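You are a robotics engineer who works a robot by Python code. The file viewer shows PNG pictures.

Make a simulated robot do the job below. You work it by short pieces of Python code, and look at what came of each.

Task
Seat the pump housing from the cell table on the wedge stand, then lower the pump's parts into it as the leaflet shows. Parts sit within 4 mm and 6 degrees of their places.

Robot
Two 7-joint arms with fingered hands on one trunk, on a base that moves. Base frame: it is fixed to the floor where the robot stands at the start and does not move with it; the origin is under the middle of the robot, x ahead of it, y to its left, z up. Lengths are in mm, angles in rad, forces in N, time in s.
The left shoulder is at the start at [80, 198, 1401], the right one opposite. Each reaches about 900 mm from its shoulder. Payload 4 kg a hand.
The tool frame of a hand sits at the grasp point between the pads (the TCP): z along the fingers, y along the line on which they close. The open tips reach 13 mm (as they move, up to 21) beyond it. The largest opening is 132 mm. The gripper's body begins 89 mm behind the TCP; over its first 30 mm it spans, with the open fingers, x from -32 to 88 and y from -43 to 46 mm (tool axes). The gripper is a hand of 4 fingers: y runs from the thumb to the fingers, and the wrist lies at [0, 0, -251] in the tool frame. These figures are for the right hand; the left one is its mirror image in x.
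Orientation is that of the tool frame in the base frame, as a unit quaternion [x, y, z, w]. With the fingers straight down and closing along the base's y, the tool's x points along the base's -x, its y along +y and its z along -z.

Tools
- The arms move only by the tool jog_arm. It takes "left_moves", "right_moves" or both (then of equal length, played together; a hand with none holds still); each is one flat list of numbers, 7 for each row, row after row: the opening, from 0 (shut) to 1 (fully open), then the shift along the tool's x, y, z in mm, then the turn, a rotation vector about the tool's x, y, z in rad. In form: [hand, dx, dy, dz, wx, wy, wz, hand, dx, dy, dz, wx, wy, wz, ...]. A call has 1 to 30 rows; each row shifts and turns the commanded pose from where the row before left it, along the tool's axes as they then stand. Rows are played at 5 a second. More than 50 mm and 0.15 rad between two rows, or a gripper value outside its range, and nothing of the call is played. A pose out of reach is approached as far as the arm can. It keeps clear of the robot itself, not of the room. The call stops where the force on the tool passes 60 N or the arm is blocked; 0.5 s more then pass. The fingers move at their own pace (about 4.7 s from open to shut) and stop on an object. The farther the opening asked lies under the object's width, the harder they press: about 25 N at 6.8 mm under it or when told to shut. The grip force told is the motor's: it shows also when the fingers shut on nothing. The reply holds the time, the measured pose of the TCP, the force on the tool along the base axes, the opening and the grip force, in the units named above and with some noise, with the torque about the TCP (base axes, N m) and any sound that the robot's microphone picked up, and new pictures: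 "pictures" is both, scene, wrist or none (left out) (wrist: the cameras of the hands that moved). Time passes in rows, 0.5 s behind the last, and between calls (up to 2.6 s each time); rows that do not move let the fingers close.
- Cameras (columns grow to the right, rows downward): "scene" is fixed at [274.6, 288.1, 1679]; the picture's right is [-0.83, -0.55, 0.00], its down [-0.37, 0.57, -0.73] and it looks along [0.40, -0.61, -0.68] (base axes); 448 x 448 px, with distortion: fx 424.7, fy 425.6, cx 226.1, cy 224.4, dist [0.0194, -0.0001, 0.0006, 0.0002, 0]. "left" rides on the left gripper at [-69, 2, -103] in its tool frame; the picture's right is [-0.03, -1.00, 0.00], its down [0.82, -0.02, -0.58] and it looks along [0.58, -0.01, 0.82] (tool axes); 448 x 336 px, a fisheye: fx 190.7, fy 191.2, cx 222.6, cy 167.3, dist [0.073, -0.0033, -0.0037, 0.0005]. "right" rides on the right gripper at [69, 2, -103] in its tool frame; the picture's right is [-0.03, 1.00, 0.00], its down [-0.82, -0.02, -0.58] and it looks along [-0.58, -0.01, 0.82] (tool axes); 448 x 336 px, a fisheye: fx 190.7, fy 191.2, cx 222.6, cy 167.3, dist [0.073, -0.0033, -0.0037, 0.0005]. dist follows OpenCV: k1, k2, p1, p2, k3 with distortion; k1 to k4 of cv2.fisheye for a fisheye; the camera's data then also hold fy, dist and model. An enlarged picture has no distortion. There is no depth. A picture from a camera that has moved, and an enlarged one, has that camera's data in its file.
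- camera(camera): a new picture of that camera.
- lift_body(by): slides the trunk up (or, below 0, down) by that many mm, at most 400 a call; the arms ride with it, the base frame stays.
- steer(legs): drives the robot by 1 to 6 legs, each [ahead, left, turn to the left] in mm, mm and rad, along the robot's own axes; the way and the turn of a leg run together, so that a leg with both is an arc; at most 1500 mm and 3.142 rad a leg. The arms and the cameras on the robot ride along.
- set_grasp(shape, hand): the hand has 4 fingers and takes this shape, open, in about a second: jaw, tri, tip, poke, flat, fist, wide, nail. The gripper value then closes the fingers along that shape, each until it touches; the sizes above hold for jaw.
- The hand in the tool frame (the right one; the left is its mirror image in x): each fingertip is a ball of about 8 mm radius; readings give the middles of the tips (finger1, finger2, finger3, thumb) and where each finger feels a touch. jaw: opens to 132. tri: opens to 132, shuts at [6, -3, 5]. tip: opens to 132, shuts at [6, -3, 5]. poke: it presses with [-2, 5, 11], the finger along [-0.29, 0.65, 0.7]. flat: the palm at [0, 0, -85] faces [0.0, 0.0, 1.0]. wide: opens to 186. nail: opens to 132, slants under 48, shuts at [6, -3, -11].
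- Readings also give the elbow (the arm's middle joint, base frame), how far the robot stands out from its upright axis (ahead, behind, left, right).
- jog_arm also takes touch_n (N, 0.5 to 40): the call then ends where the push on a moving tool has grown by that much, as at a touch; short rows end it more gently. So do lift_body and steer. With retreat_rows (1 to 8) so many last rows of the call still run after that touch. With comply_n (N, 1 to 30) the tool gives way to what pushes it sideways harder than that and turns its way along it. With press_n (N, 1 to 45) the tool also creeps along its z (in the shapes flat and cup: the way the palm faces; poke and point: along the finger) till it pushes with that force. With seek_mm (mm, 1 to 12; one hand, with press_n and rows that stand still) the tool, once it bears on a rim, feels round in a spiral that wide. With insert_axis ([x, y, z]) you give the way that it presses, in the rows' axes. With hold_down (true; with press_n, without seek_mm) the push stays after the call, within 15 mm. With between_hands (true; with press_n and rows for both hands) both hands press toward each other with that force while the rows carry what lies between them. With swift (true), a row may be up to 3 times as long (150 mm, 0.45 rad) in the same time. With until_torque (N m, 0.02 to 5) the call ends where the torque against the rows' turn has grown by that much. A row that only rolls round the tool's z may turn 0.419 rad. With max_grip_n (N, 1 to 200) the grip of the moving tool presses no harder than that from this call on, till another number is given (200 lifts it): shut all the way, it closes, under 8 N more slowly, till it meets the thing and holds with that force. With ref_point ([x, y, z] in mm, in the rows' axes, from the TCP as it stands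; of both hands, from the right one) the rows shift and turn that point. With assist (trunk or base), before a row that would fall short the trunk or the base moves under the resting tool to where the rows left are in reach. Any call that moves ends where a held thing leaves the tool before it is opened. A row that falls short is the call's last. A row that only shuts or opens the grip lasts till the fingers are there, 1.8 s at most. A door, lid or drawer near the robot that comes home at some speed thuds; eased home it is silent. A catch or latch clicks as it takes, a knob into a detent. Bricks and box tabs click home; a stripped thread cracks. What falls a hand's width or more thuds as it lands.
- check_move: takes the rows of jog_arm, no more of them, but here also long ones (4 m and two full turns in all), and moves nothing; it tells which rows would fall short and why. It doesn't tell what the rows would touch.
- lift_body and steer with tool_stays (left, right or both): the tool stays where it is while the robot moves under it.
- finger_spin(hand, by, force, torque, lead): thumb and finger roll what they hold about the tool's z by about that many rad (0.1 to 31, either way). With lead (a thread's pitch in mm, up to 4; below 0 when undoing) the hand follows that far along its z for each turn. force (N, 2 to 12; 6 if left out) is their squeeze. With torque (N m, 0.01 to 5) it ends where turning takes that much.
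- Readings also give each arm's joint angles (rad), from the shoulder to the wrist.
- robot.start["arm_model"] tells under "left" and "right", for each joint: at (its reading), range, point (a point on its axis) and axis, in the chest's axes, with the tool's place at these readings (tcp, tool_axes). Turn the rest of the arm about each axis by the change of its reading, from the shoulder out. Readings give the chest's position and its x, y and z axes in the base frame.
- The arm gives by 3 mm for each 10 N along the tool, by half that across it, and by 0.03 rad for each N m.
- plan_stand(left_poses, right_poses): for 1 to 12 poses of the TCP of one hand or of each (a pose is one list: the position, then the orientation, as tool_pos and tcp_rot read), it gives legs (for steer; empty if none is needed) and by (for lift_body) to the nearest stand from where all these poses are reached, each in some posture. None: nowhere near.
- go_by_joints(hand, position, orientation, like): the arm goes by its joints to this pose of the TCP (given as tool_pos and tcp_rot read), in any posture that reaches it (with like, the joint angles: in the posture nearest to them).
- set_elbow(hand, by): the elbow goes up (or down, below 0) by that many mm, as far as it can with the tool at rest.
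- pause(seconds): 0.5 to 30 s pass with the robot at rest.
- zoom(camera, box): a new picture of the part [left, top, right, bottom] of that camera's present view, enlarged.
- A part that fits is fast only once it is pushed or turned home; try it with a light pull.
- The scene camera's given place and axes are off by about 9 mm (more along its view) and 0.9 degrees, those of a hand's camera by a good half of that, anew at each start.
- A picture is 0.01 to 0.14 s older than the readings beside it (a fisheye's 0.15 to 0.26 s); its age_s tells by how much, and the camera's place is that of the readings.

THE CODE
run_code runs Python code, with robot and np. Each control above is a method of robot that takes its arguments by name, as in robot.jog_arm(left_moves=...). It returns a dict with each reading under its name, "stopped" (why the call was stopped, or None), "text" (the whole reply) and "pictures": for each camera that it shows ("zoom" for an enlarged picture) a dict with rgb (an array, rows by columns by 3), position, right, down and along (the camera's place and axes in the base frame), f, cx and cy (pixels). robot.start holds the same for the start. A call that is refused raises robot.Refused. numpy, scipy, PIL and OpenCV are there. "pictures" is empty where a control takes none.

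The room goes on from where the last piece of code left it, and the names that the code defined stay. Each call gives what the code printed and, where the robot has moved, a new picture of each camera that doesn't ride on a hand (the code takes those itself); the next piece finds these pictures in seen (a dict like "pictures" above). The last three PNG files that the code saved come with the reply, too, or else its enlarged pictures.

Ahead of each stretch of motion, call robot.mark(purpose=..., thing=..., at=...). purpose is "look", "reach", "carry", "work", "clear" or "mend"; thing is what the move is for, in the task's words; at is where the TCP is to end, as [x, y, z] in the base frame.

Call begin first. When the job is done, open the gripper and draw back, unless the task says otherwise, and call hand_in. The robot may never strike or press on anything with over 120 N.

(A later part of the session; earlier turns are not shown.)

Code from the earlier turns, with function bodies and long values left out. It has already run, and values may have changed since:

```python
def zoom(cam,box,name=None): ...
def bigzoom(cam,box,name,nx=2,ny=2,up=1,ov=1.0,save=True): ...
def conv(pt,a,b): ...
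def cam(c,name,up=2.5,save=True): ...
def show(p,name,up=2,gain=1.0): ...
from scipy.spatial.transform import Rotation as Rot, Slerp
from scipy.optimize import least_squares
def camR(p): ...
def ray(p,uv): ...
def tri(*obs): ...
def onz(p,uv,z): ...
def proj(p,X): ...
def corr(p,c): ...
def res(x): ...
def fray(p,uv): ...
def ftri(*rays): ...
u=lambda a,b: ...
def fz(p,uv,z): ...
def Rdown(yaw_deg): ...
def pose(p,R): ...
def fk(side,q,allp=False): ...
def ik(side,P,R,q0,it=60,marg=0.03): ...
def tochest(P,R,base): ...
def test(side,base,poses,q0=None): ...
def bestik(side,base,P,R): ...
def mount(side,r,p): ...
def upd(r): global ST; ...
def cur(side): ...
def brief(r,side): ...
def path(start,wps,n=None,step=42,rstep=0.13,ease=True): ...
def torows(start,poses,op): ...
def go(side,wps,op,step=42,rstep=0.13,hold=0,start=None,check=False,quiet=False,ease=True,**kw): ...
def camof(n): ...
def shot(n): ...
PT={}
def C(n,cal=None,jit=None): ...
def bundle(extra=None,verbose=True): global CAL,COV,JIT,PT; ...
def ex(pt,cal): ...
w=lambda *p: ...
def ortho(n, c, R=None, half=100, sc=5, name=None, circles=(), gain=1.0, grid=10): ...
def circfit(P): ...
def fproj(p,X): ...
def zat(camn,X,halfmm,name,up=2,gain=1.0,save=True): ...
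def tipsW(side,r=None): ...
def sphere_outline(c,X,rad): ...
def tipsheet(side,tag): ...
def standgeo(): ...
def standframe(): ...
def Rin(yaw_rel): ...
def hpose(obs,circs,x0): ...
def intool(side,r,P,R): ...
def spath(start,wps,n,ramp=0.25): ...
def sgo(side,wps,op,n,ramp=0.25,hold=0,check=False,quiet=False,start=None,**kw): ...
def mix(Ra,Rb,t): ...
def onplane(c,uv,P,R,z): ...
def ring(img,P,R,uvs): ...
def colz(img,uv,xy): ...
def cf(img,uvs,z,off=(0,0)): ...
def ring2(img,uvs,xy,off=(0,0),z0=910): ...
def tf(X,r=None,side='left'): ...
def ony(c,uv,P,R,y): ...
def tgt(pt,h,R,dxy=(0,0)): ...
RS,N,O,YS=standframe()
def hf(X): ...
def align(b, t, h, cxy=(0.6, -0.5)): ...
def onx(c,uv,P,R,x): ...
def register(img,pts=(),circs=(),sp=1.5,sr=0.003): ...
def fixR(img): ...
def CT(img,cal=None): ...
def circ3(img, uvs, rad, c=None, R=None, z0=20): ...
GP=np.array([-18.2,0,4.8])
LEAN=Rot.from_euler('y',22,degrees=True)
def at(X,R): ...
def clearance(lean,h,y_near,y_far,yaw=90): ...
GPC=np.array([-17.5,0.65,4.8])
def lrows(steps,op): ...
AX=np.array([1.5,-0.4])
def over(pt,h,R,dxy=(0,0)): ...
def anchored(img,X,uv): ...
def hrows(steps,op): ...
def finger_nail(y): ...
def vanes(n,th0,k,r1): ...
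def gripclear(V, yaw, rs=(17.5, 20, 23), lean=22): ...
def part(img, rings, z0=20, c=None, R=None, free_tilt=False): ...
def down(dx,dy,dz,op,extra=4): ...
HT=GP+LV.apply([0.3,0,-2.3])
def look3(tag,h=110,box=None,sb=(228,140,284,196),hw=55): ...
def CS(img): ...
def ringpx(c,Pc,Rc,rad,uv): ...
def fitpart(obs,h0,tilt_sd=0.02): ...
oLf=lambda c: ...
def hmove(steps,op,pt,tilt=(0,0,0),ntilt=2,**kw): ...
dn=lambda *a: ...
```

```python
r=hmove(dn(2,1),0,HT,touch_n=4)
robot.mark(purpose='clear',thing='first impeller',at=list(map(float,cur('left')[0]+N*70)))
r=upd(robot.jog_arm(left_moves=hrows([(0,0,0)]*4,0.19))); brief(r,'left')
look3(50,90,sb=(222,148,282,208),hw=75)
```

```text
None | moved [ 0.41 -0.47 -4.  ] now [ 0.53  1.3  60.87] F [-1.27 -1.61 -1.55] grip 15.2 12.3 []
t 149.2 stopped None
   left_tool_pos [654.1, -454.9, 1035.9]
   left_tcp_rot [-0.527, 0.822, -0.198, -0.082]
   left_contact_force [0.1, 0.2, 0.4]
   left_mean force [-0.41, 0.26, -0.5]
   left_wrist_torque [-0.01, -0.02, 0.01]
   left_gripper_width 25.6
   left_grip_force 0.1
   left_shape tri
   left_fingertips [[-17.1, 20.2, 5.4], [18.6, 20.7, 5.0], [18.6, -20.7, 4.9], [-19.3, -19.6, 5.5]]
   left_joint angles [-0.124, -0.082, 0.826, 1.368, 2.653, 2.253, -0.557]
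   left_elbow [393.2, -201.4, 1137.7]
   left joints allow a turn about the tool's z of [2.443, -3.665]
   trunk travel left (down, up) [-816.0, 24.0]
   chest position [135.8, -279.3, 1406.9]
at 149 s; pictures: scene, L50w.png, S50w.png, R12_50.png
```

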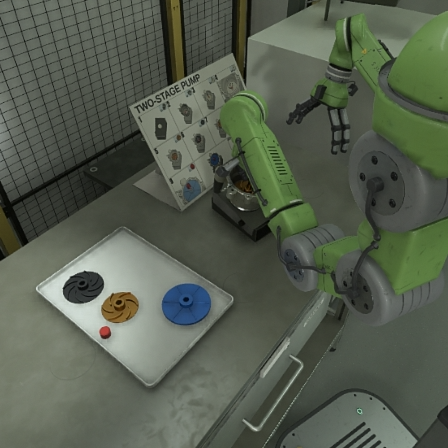

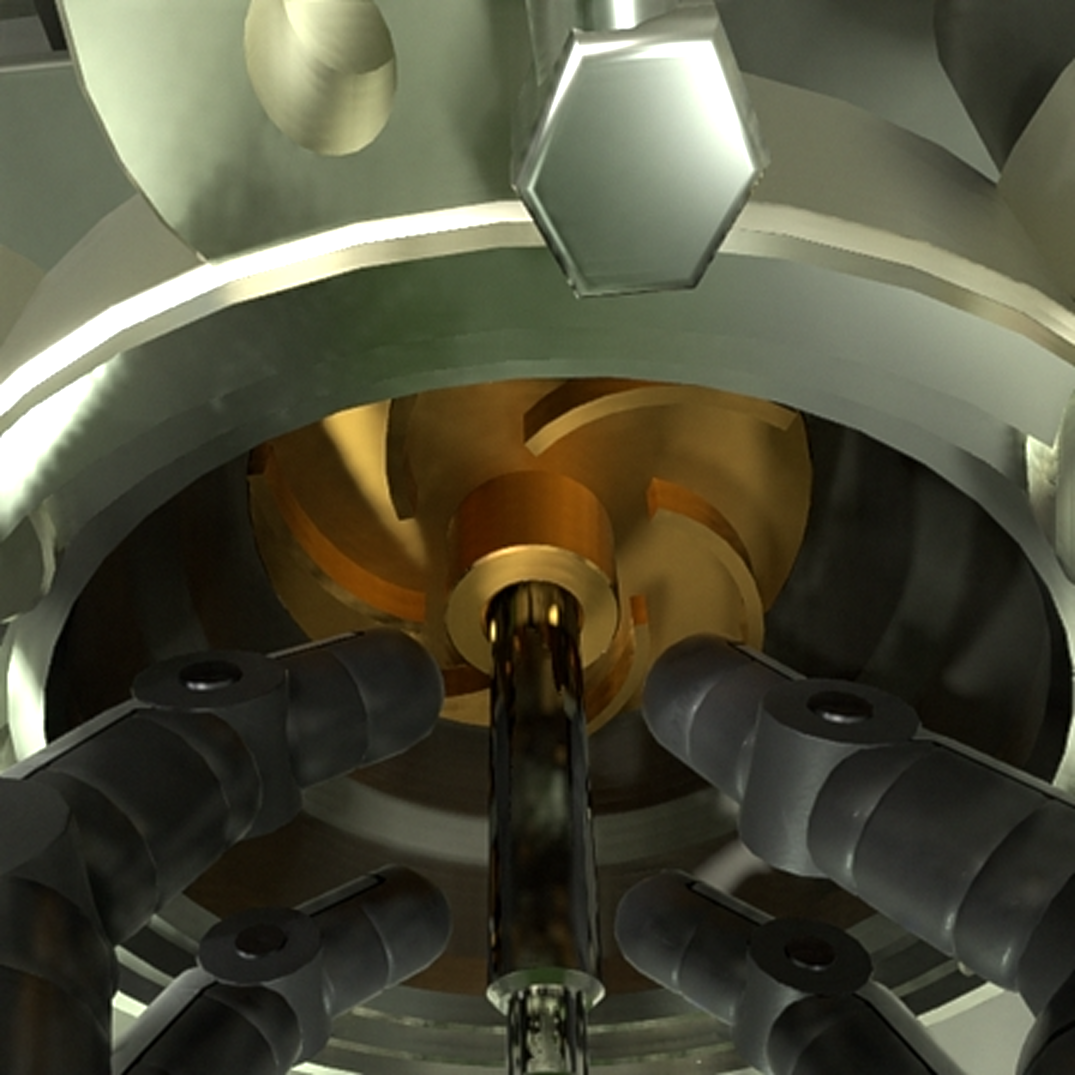

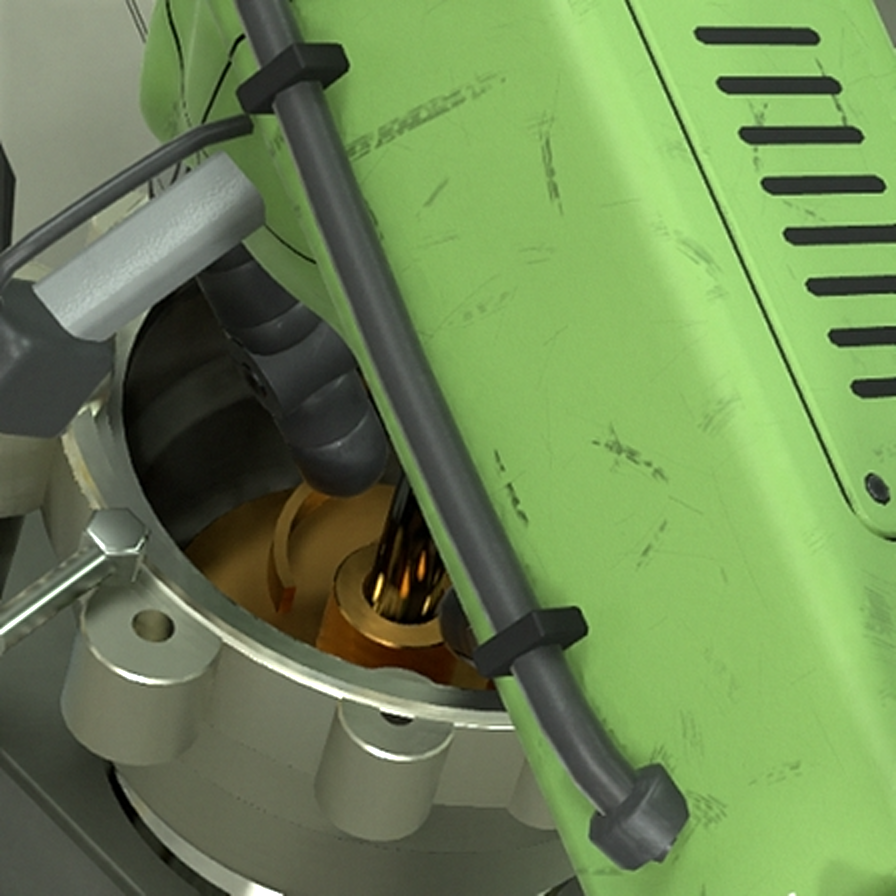

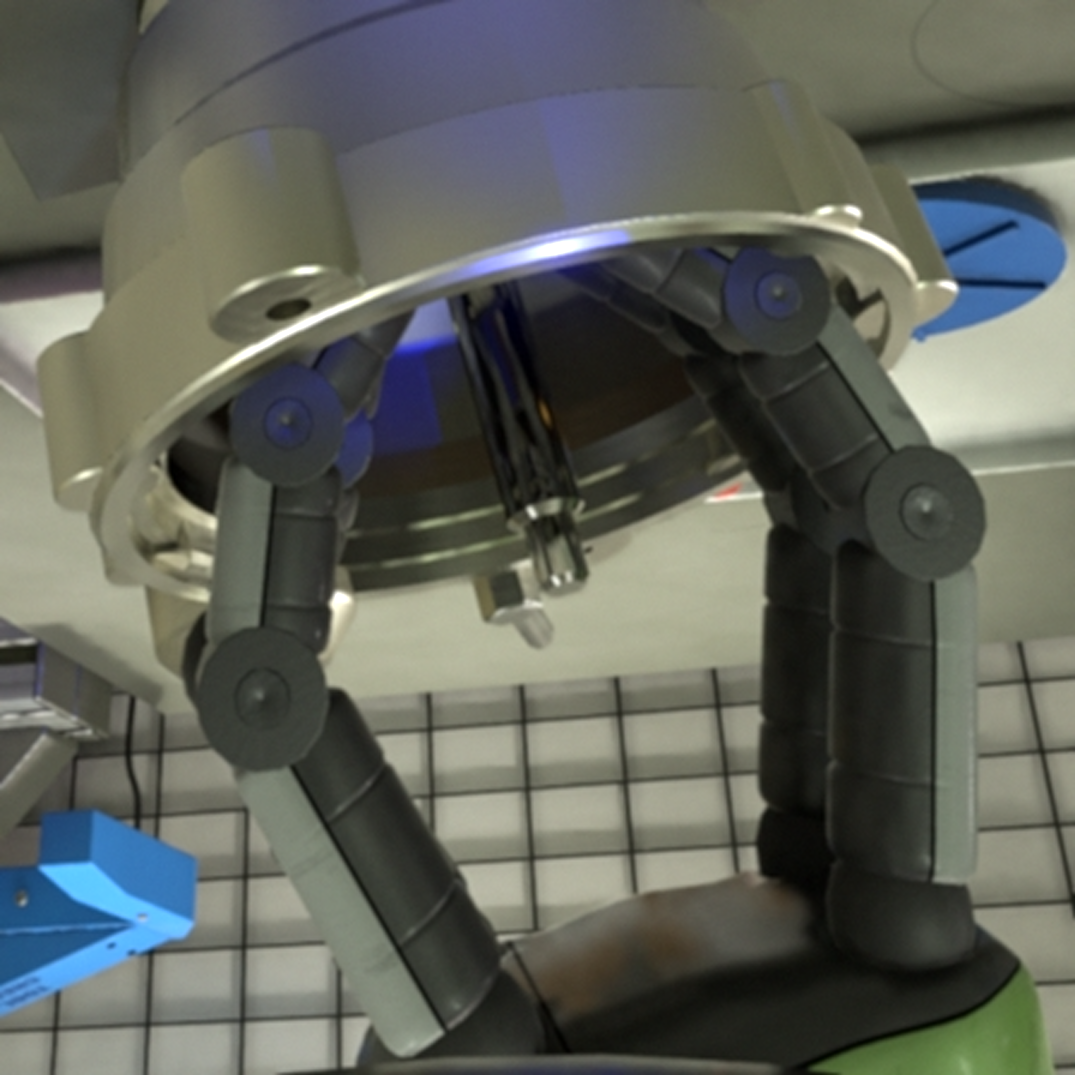

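```python
def onaxis(c,uv,ax=None):
    ax=AX if ax is None else ax
    s=least_squares(lambda z: proj(c,O+RS.apply([ax[0],ax[1],z[0]]))-uv,[50]); return s.x[0].round(1),s.fun
print('hub top',onaxis(CS('S50w'),(404,595)))
V=vanes(8,33.3,62,45)
st=cur('left'); up=(st[0]+N*70,st[1])
for yaw in range(40,135,5):
    out=[]
    for lean in (22,16,10):
        Rg_=Rdown(yaw)*Rot.from_euler('y',lean,degrees=True)
        t=robot.check_move(left_moves=torows(st,[up,at([760,-220,1040],mix(st[1],Rg_,.6)),at(PT['diff']+[0,0,16],Rg_),at(PT['diff']+[2,2,-3],Rg_)],0.23))['text']
        out.append('ok' if t.startswith('every') else t[t.find('('):][:62])
    print(yaw,gripclear(V,yaw)[0],out)
```

```text
hub top (np.float64(39.0), array([-6.28, -1.85]))
40 [-0.3 -0.3] ['(row 3: the arm is stretched; short by 47.0 mm and 0.052 rad; ', '(row 3: the arm is stretched; short by 19.0 mm and 0.017 rad; ', 'ok']
45 [-1. -1.] ['(row 3: the arm is stretched; short by 43.0 mm and 0.035 rad; ', '(row 3: the arm is stretched; short by 17.0 mm and 0.017 rad; ', 'ok']
50 [0.2 0.2] ['(row 3: the arm is stretched; short by 40.0 mm and 0.035 rad; ', '(row 3: the arm is stretched; short by 13.0 mm and 0.017 rad; ', 'ok']
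55 [1.6 1.6] ['(row 3: the arm is stretched; short by 34.0 mm and 0.017 rad; ', '(row 3: the arm is stretched; short by 8.0 mm and 0.0 rad; the', 'ok']
60 [3.1 3.1] ['(row 3: the arm is stretched; short by 29.0 mm and 0.017 rad; ', '(row 3: the arm is stretched; short by 5.0 mm and 0.0 rad; the', 'ok']
65 [2.3 2.3] ['(row 3: the arm is stretched; short by 22.0 mm and 0.017 rad; ', '(row 4: the arm is stretched; short by 19.0 mm and 0.0 rad; th', 'ok']
70 [0.8 0.8] ['(row 3: joint 5 at its end (1 is at the shoulder); short by 16', '(row 4: joint 5 at its end (1 is at the shoulder); short by 10', 'ok']
75 [-0.3 -0.3] ['(row 3: joint 5 at its end (1 is at the shoulder); short by 10', 'ok', 'ok']
80 [-0.8 -0.8] ['(row 3: joint 5 at its end (1 is at the shoulder); short by 5.', 'ok', 'ok']
85 [-0.3 -0.3] ['(row 4: joint 5 at its end (1 is at the shoulder); short by 19', 'ok', 'ok']
90 [-1. -1.] ['(row 4: joint 5 at its end (1 is at the shoulder); short by 17', 'ok', 'ok']
95 [0.2 0.2] ['(row 4: joint 5 at its end (1 is at the shoulder); short by 16', 'ok', 'ok']
100 [1.6 1.6] ['(row 4: joint 5 at its end (1 is at the shoulder); short by 17', 'ok', 'ok']
105 [3.1 3.1] ['(row 4: joint 5 at its end (1 is at the shoulder); short by 18', 'ok', 'ok']
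110 [2.3 2.3] ['(row 4: joint 5 at its end (1 is at the shoulder); short by 20', 'ok', 'ok']
115 [0.8 0.8] ['(row 4: joint 5 at its end (1 is at the shoulder); short by 20', 'ok', 'ok']
120 [-0.3 -0.3] ['(row 4: joint 5 at its end (1 is at the shoulder); short by 20', 'ok', 'ok']
125 [-0.8 -0.8] ['(row 4: joint 5 at its end (1 is at the shoulder); short by 20', 'ok', 'ok']
130 [-0.3 -0.3] ['(row 4: joint 5 at its end (1 is at the shoulder); short by 19', 'ok', 'ok']
at 149 s; pictures: scene
```

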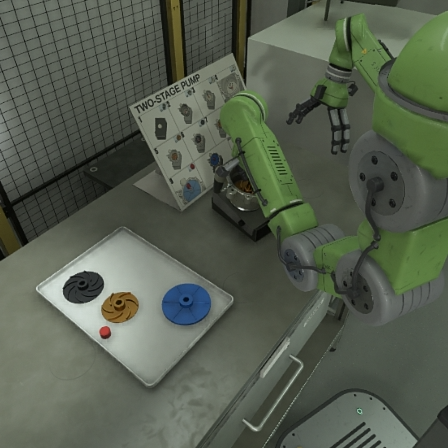

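```python
X,t,e=part('L50w',[(11.95,0.3,[(444,615),(532,545),(619,612),(470,665),(597,661),(470,568),(593,566)])],10); print('hub top under the pinch',LEAN.apply(X-GPC),e,'kin',hf(cur('left')[0]+cur('left')[1].apply(X)))
st=cur('left')
robot.mark(purpose='clear',thing='first impeller',at=list(map(float,st[0]+N*70)))
r=sgo('left',[(st[0]+N*70,st[1])],0.19,6,0.35,quiet=True); print(r['stopped'])
look3(51,100,box=[135,15,315,195])
LEAN22=LEAN; LEAN=Rot.from_euler('y',16,degrees=True); LV=LEAN.inv(); RgD=Rdown(105.5)*LEAN; R0_=cur('left')[1]
robot.mark(purpose='reach',thing='black diffuser',at=list(map(float,at(PT['diff']-[0,0,1],RgD)[0])))
W=[at([700,-320,1075],mix(R0_,RgD,.25)),at([835,-90,985],mix(R0_,RgD,.9)),at(PT['diff']+[0,0,16],RgD)]
r=sgo('left',W,0.23,18,hold=2)
q=show(zoom('left',[140,40,310,210]),'L52w',2.4,1.6)
```

```text
hub top under the pinch [-0.02  1.64 13.67] 0.25 kin [-1.28  0.88 44.58]
None
t 155.5 stopped None
   left_tool_pos [866.6, -57.3, 945.9]
   left_tcp_rot [0.789, -0.599, 0.112, 0.083]
   left_contact_force [-0.2, -1.0, -0.3]
   left_mean force [-0.12, 0.1, 0.03]
   left_wrist_torque [-0.02, 0.01, 0.01]
   left_gripper_width 31.2
   left_grip_force 0.2
   left_shape tri
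   left_fingertips [[-18.6, 23.0, 5.3], [18.2, 22.4, 4.9], [18.6, -22.9, 4.4], [-19.4, -23.2, 4.8]]
   left_joint angles [0.688, 0.702, 0.288, 0.614, 2.793, 1.939, -0.602]
   left_elbow [548.8, -66.6, 1215.6]
   left joints allow a turn about the tool's z of [2.443, -3.491]
   trunk travel left (down, up) [-816.0, 24.0]
   chest position [136.9, -278.0, 1404.6]
at 156 s; pictures: scene, S51w.png, R12_51.png, L52w.png
```

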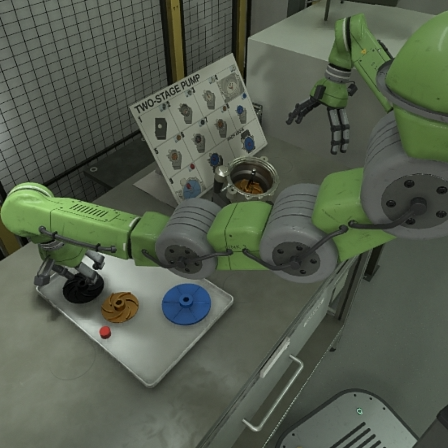

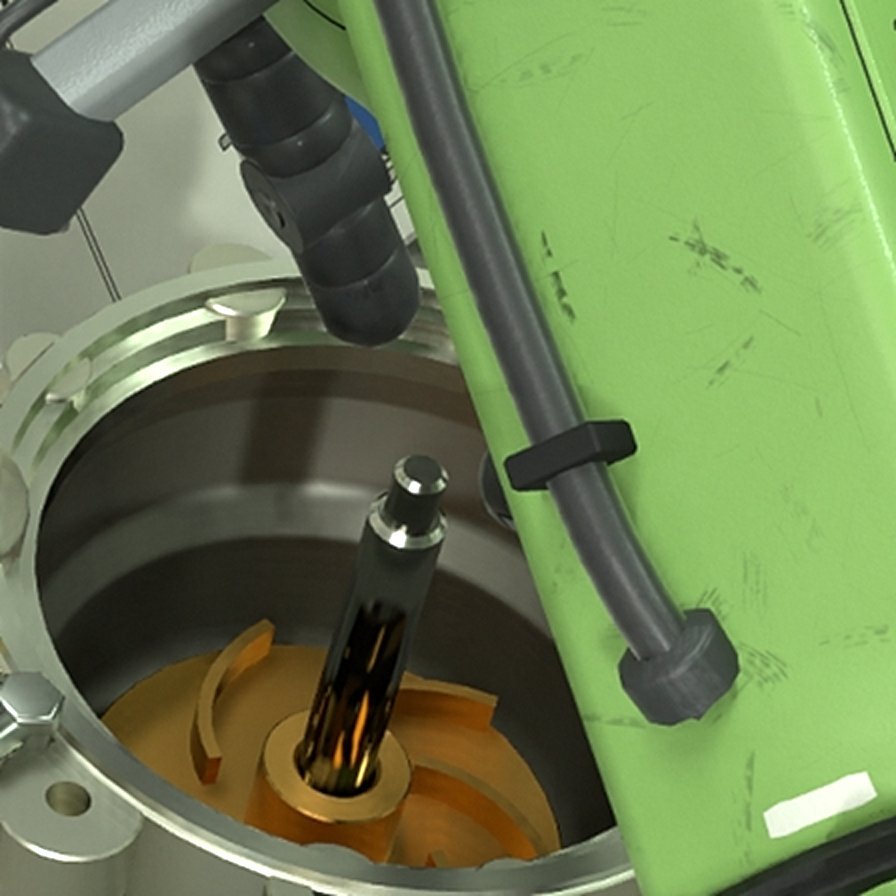

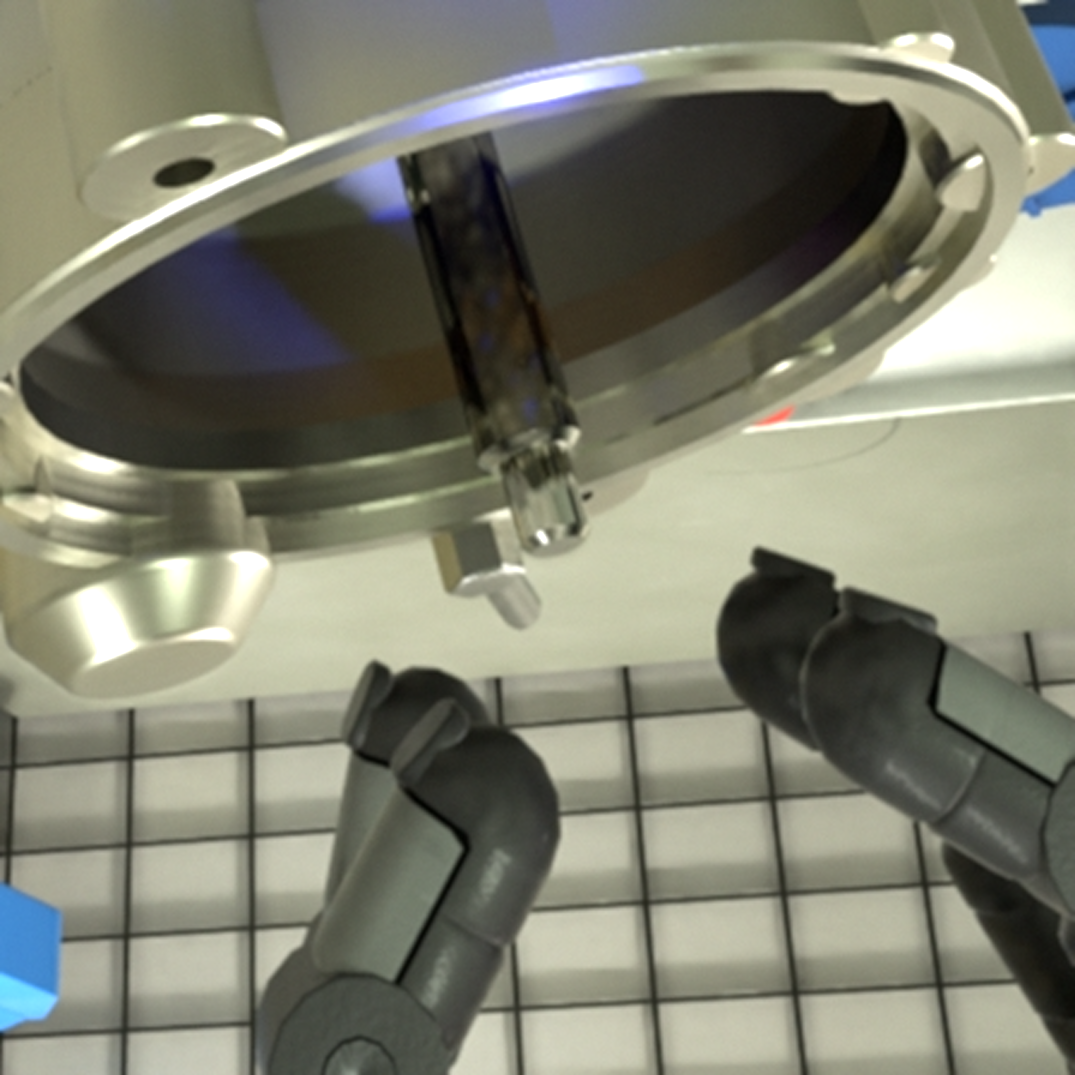

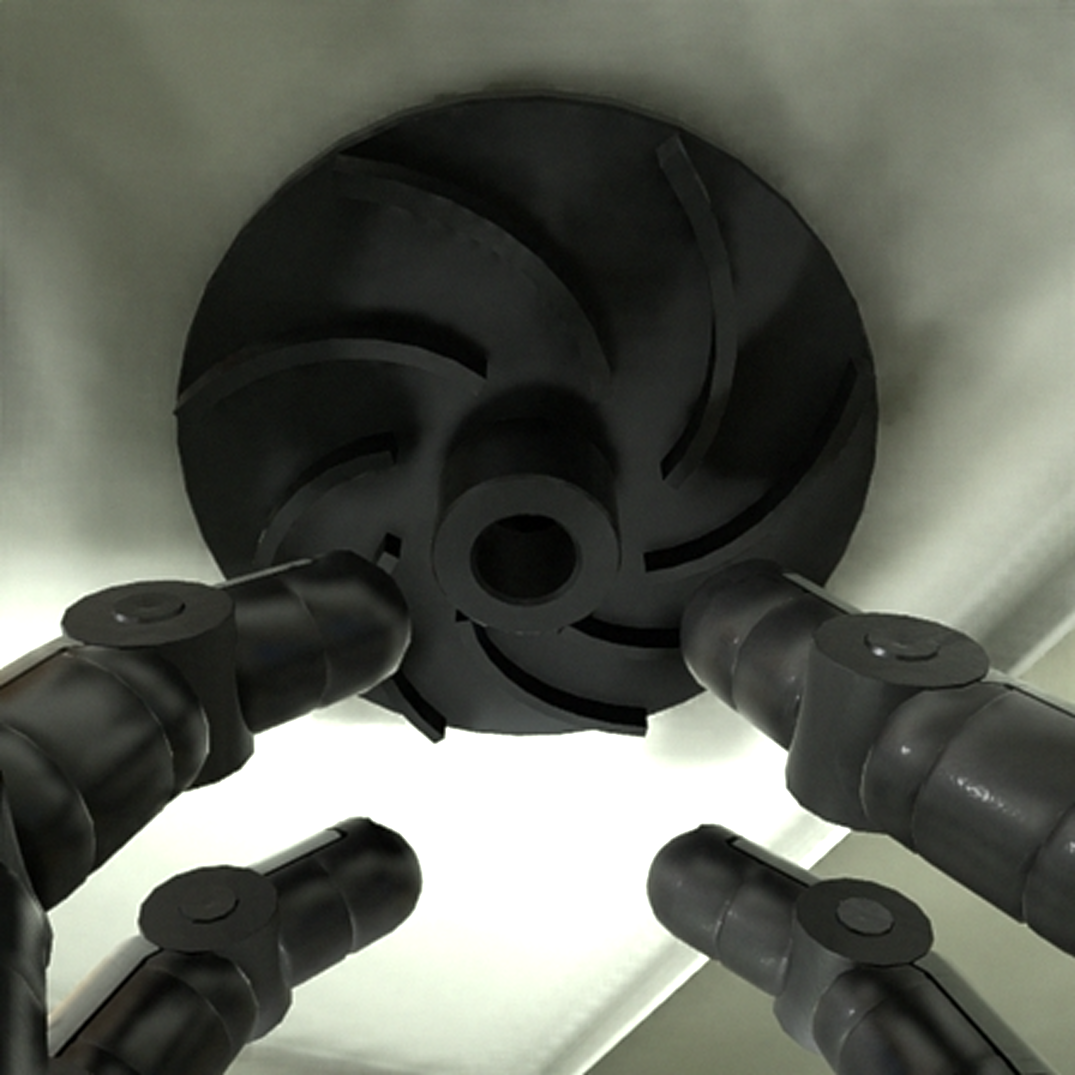

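```python
tp=onplane(CS('S51w'),(407,521),O,RS,97.2); print('shaft axis now',tp); AX=tp[:2].copy(); SH=O+RS.apply(tp)
print('hub top',onaxis(CS('S51w'),(337,766)),'tip',onaxis(CS('S51w'),(422,470)))
X,t,e=part('L52w',[(11.95,0.3,[(433,556),(527,474),(621,556),(526,634),(461,613),(592,613),(461,499),(593,499)]),(45.2,13.2,[(177,420),(878,420),(540,95),(535,734),(280,187),(790,200),(220,575),(830,578)])]); d=LEAN.apply(X-GPC); print(d,e)
k=LEAN.apply(tf(PT['diff'])-GP); print('kin',k)
d=d*.7+k*.3
r=down(d[0]+.3,d[1],d[2],0.23,4)
q=show(zoom('left',[140,40,310,210]),'L53w',2.4,2.2)
```

```text
shaft axis now [-0.23  0.64 97.2 ]
hub top (np.float64(40.8), array([-2.32, -0.69])) tip (np.float64(108.4), array([0.09, 0.03]))
[ 1.18  2.37 14.58] 0.34
kin [ 2.33 -0.08 15.65]
stopped in row 9 (left hand): the force on the tool changed by as much as was asked; the commanded pose now lies on the row's line, as far along as the tool got [  0.3  -2.  -16.2] [-1.4, 0.4, 0.7]
at 158 s; pictures: scene, L53w.png
```

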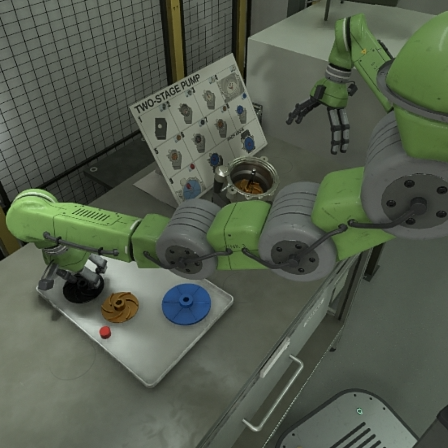

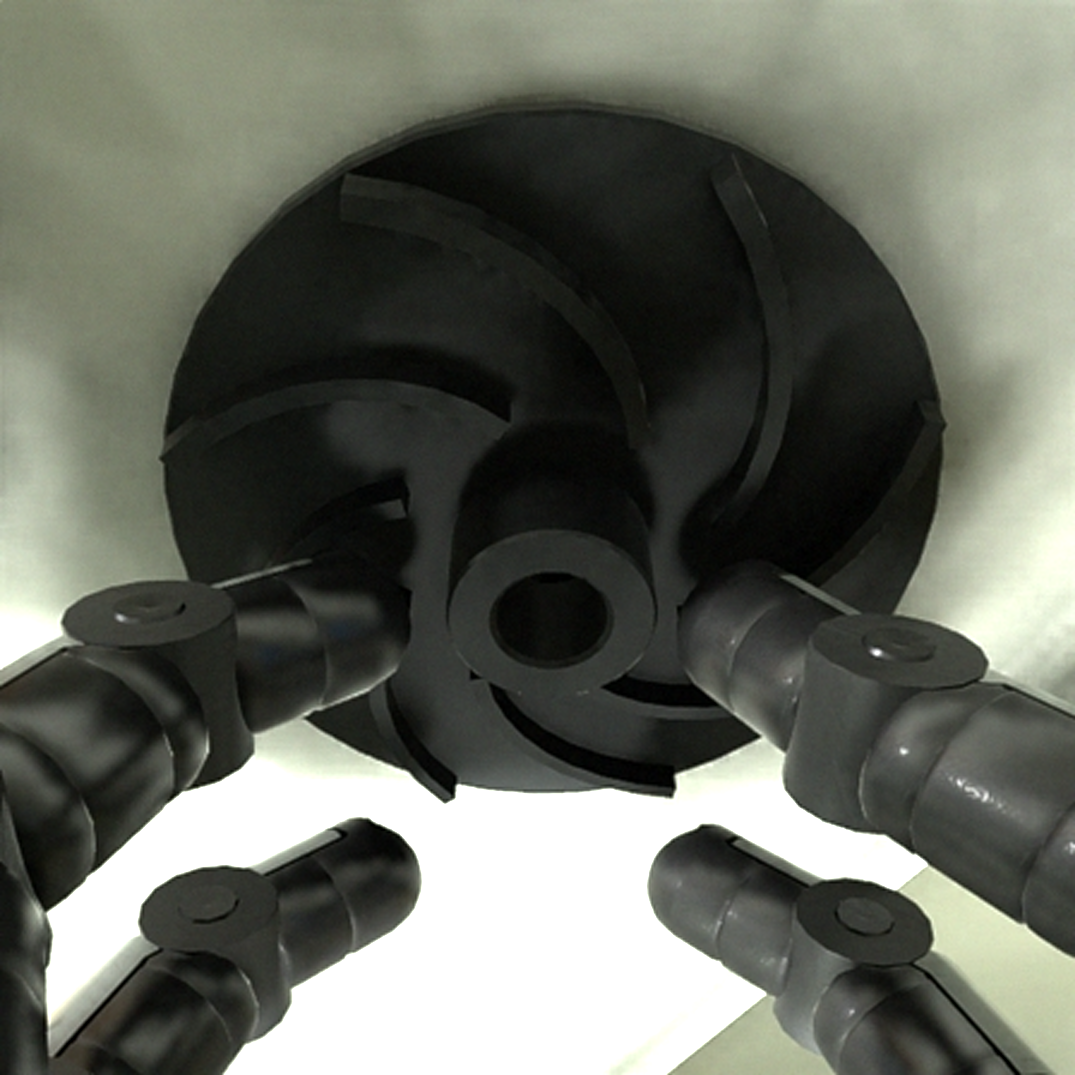

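```python
X,t,e=part('L53w',[(11.95,0.3,[(447,618),(552,529),(656,619),(551,698),(478,676),(624,676),(478,556),(625,556)]),(45.2,13.2,[(164,470),(943,470),(565,111),(560,792),(280,210),(845,213),(187,580),(925,565),(310,715),(780,730)])],0); d=LEAN.apply(X-GPC); print(d,e)
dx=float(np.clip(d[0]-0.2,-2.5,2.5))
r=upd(robot.jog_arm(left_moves=lrows([(dx,d[1],0)],0.23)+[0,0,0,0,0,0,0]*3,max_grip_n=10)); brief(r,'left')
q=show(zoom('left',[140,40,310,210]),'L54w',2.4,2.2)
if r['left_grip_force']>5:
    Rh1=Rin(72)*LEAN
    robot.mark(purpose='carry',thing='black diffuser',at=list(map(float,at(O+N*62,Rh1)[0])))
    r=upd(robot.jog_arm(left_moves=lrows([(0,0,-d) for d in (1.5,3,4,3,1,0)],0))); brief(r,'left')
    q=show(zoom('left',[140,40,310,210]),'L55w',2.4,2.2)
```

```text
[-2.24 -0.57 -1.05] 0.92
t 160.3 stopped None
   left_tool_pos [867.3, -56.4, 929.7]
   left_tcp_rot [0.789, -0.598, 0.112, 0.082]
   left_contact_force [0.6, 0.7, -0.8]
   left_mean force [-0.13, -0.1, -0.27]
   left_wrist_torque [0.04, -0.01, -0.02]
   left_gripper_width 11.2
   left_grip_force 10.2
   left_shape tri
   left_fingertips [[-18.1, 18.0, 3.7], [17.7, 7.2, 5.2], [18.5, -4.1, 5.2], [-19.6, -14.4, 4.5]]
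   left_touch [[-19.2, 13.4, 4.3], None, None, [-18.3, -9.3, 4.9]]
   left_joint angles [0.689, 0.723, 0.239, 0.592, 2.826, 1.874, -0.583]
   left_elbow [548.3, -63.5, 1214.0]
   left joints allow a turn about the tool's z of [2.443, -3.491]
   trunk travel left (down, up) [-816.0, 24.0]
   chest position [136.8, -278.1, 1404.7]
t 161.6 stopped None
   left_tool_pos [866.7, -57.0, 943.3]
   left_tcp_rot [0.789, -0.599, 0.112, 0.083]
   left_contact_force [0.4, -0.1, 0.7]
   left_wrist_torque [-0.02, -0.01, 0.0]
   left_gripper_width 11.1
   left_grip_force 10.0
   left_shape tri
   left_fingertips [[-18.1, 18.0, 3.7], [17.7, 7.2, 5.2], [18.5, -4.1, 5.2], [-19.6, -14.4, 4.5]]
   left_touch [[-19.3, 13.0, 4.3], None, None, [-18.6, -10.0, 4.9]]
   left_joint angles [0.689, 0.702, 0.279, 0.614, 2.798, 1.929, -0.599]
   left_elbow [548.3, -66.4, 1213.0]
   left joints allow a turn about the tool's z of [2.443, -3.491]
   trunk travel left (down, up) [-816.0, 24.0]
   chest position [136.8, -278.1, 1404.6]
at 162 s; pictures: scene, L54w.png, L55w.png
```

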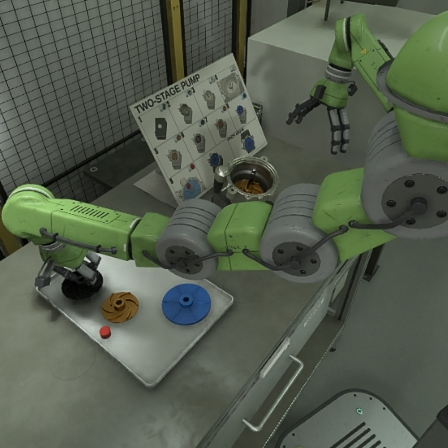

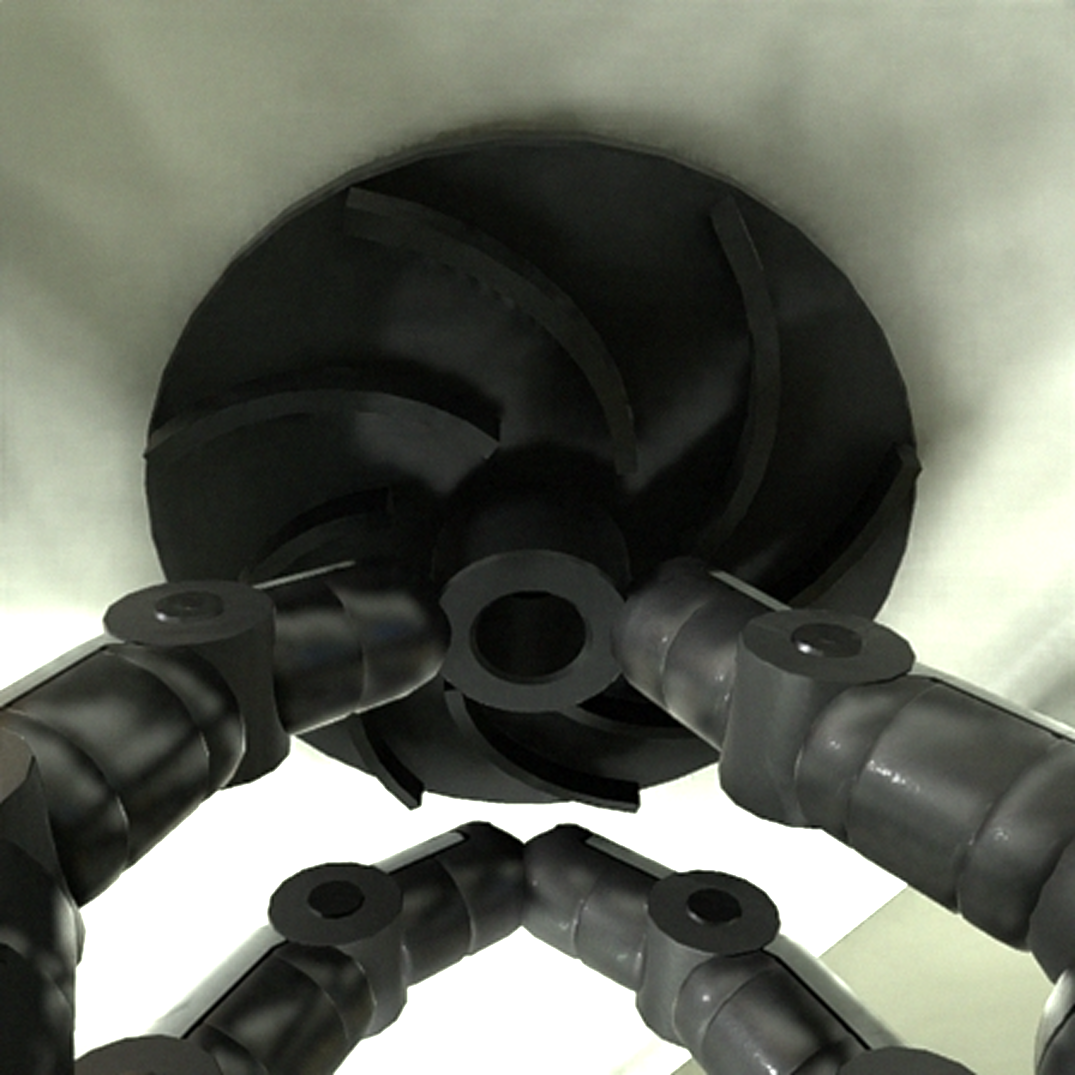

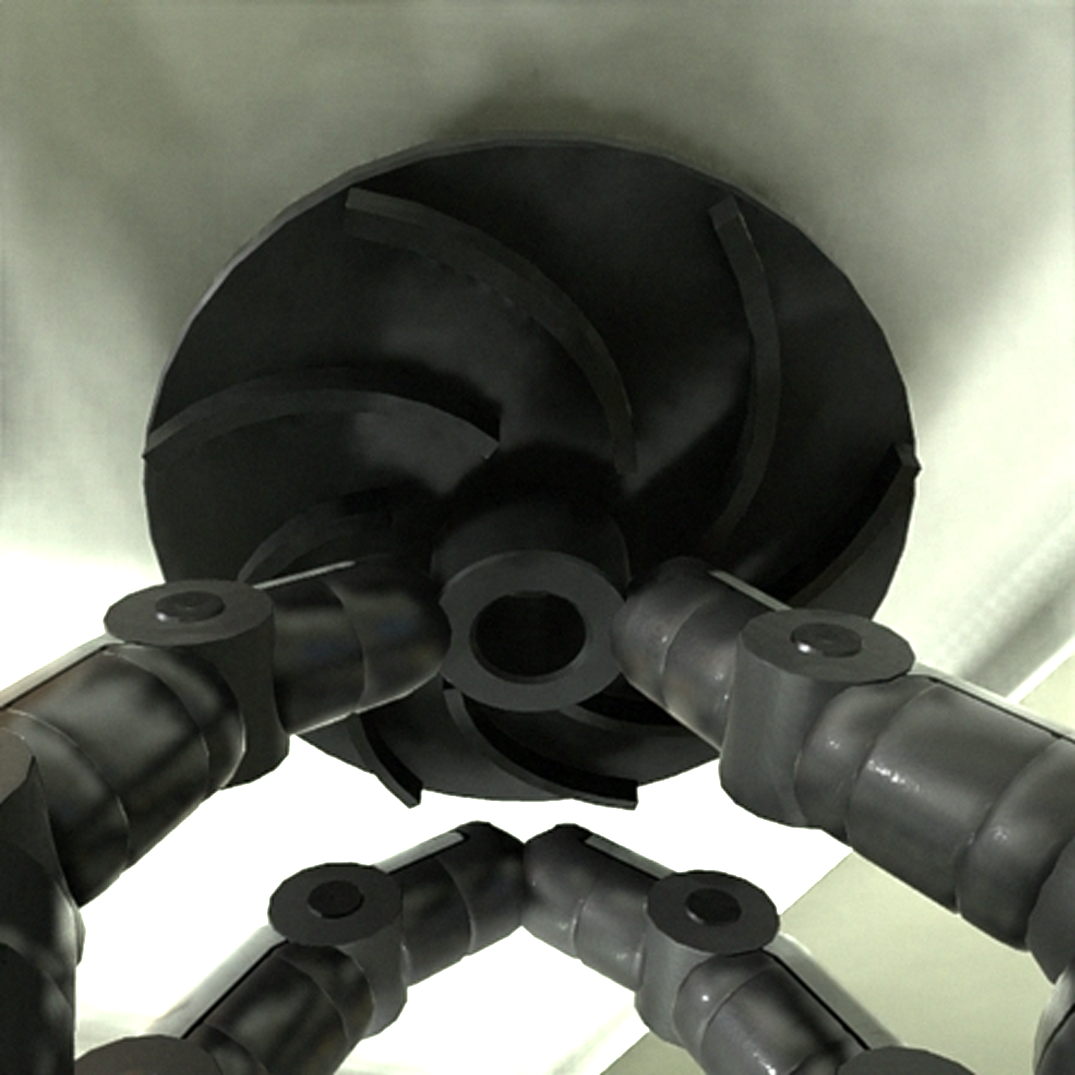

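```python
print(cur('left')[0], (cur('left')[1]*LEAN.inv()*Rdown(0).inv()).as_rotvec()*57.3, LEAN.as_rotvec()*57.3, LV.as_rotvec()*57.3)
q=show(zoom('left',[135,25,315,205]),'L56w',2.4,1.3)
p=robot.camera(camera='scene')['pictures']['scene']; show(p,'S56',2,1.2)
HT=GP+LV.apply([0,1.8,-1]); print(HT)
Rh1=Rin(75)*LEAN
R0=cur('left')[1]; X0=cur('left')[0]+R0.apply(GP)
print(X0)
wps=[at(X0+[-3,-6,30],R0),at((825,-110,1015),mix(R0,Rh1,.2)),at((710,-300,1100),mix(R0,Rh1,.8)),over(HT,143,Rh1,(3,55)),over(HT,135,Rh1,(0,1.0))]
for w in wps: print(w[0])
sgo('left',wps,0,22,check=True)
print(clearance(16,62,20,10,75),clearance(16,64,20,10,75))
```

```text
[866.7 -57.  943.3] [ -0.15  -0.16 105.62] [ 0. 16.  0.] [ -0. -16.  -0.]
[-17.92   1.8    3.84]
[862.38 -41.42 933.66]
[863.7 -63.  973.3]
[ 826.29 -126.1  1024.67]
[ 702.28 -314.66 1108.93]
[ 652.09 -398.86 1116.32]
[ 635.87 -450.38 1107.85]
every row is in reach
left fingertips at the last pose, as now bent (base frame): [[631.0, -428.0, 1096.0], [621.0, -463.0, 1106.0], [630.0, -469.0, 1108.0], [660.0, -445.0, 1103.0]]
(np.float64(6.6), (18.2, 1, np.float64(0.0))) (np.float64(7.7), (-18.2, 1, np.float64(0.1)))
at 162 s; pictures: scene, L56w.png, S56.png
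```

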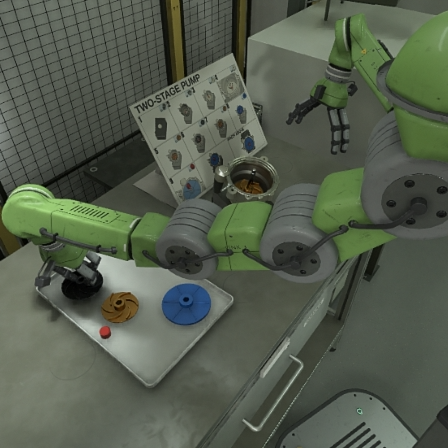

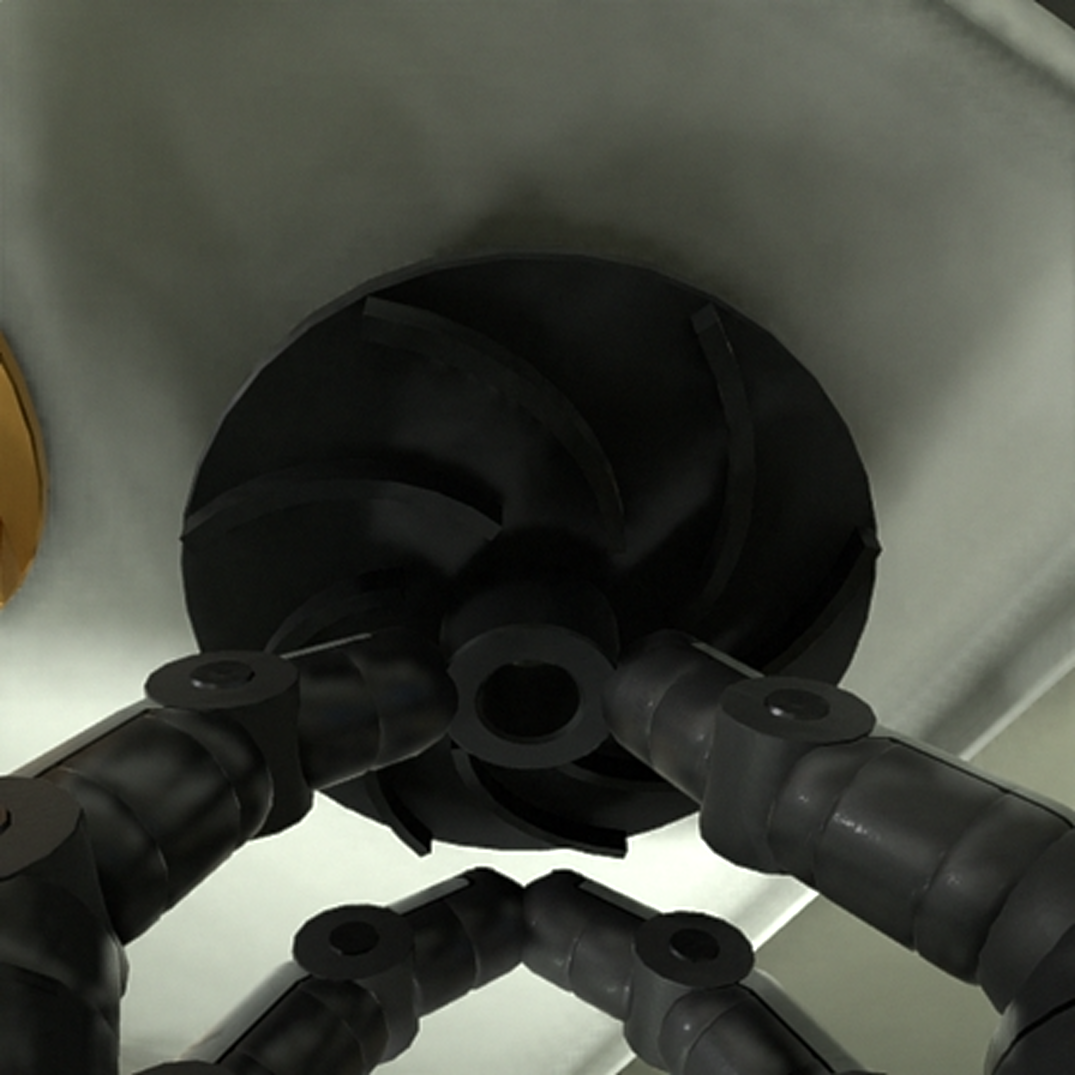

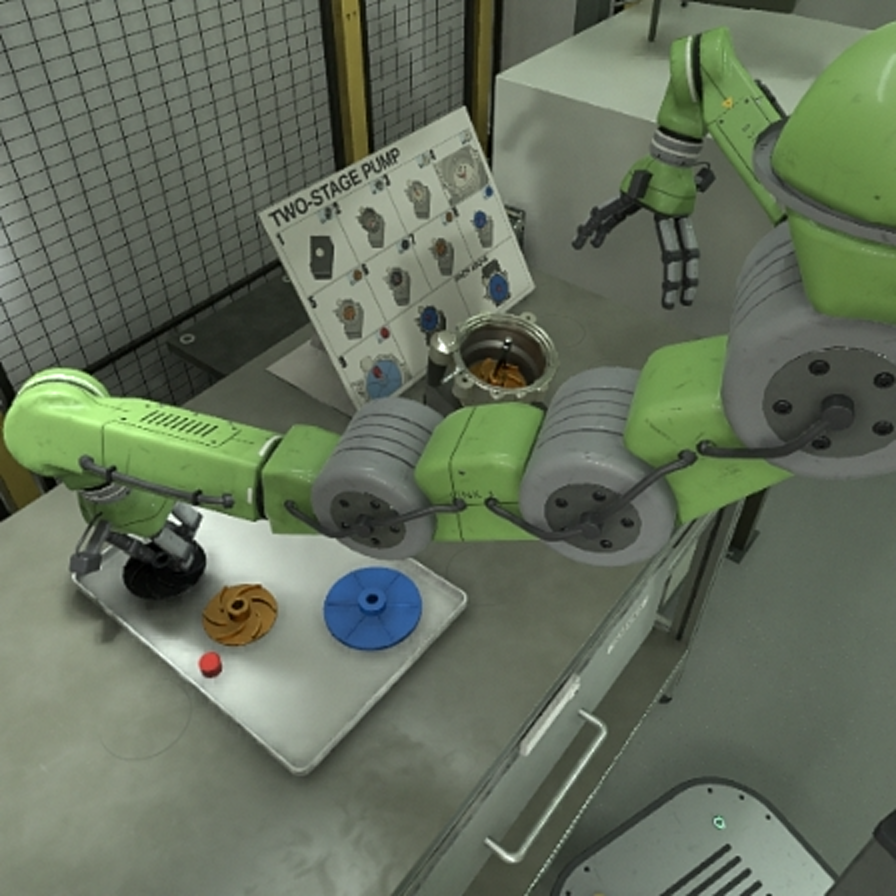

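```python
robot.mark(purpose='carry',thing='diffuser',at=[float(x) for x in over(HT,62,Rh1)[0]])
r=sgo('left',wps,0,22,hold=2)
print(hf(cur('left')[0]+cur('left')[1].apply(HT)))
look3(57,h=115)
```

```text
t 167.3 stopped None
   left_tool_pos [636.6, -450.5, 1107.4]
   left_tcp_rot [-0.473, 0.868, -0.149, -0.042]
   left_contact_force [-0.1, -0.2, 0.1]
   left_mean force [0.09, -0.05, -0.22]
   left_wrist_torque [-0.05, -0.02, -0.01]
   left_gripper_width 11.1
   left_grip_force 10.2
   left_shape tri
   left_fingertips [[-18.1, 18.0, 3.7], [17.7, 7.2, 5.2], [18.5, -4.1, 5.2], [-19.6, -14.4, 4.5]]
   left_touch [[-18.7, 13.4, 4.5], None, None, [-18.0, -9.8, 4.6]]
   left_joint angles [-0.194, -0.099, 1.138, 1.21, 2.25, 2.66, -0.937]
   left_elbow [405.8, -221.3, 1185.8]
   left joints allow a turn about the tool's z of [2.269, -4.014]
   trunk travel left (down, up) [-816.0, 24.0]
   chest position [135.2, -280.0, 1407.0]
[  0.3    1.73 134.39]
at 167 s; pictures: scene, L57w.png, S57w.png, R12_57.png
```

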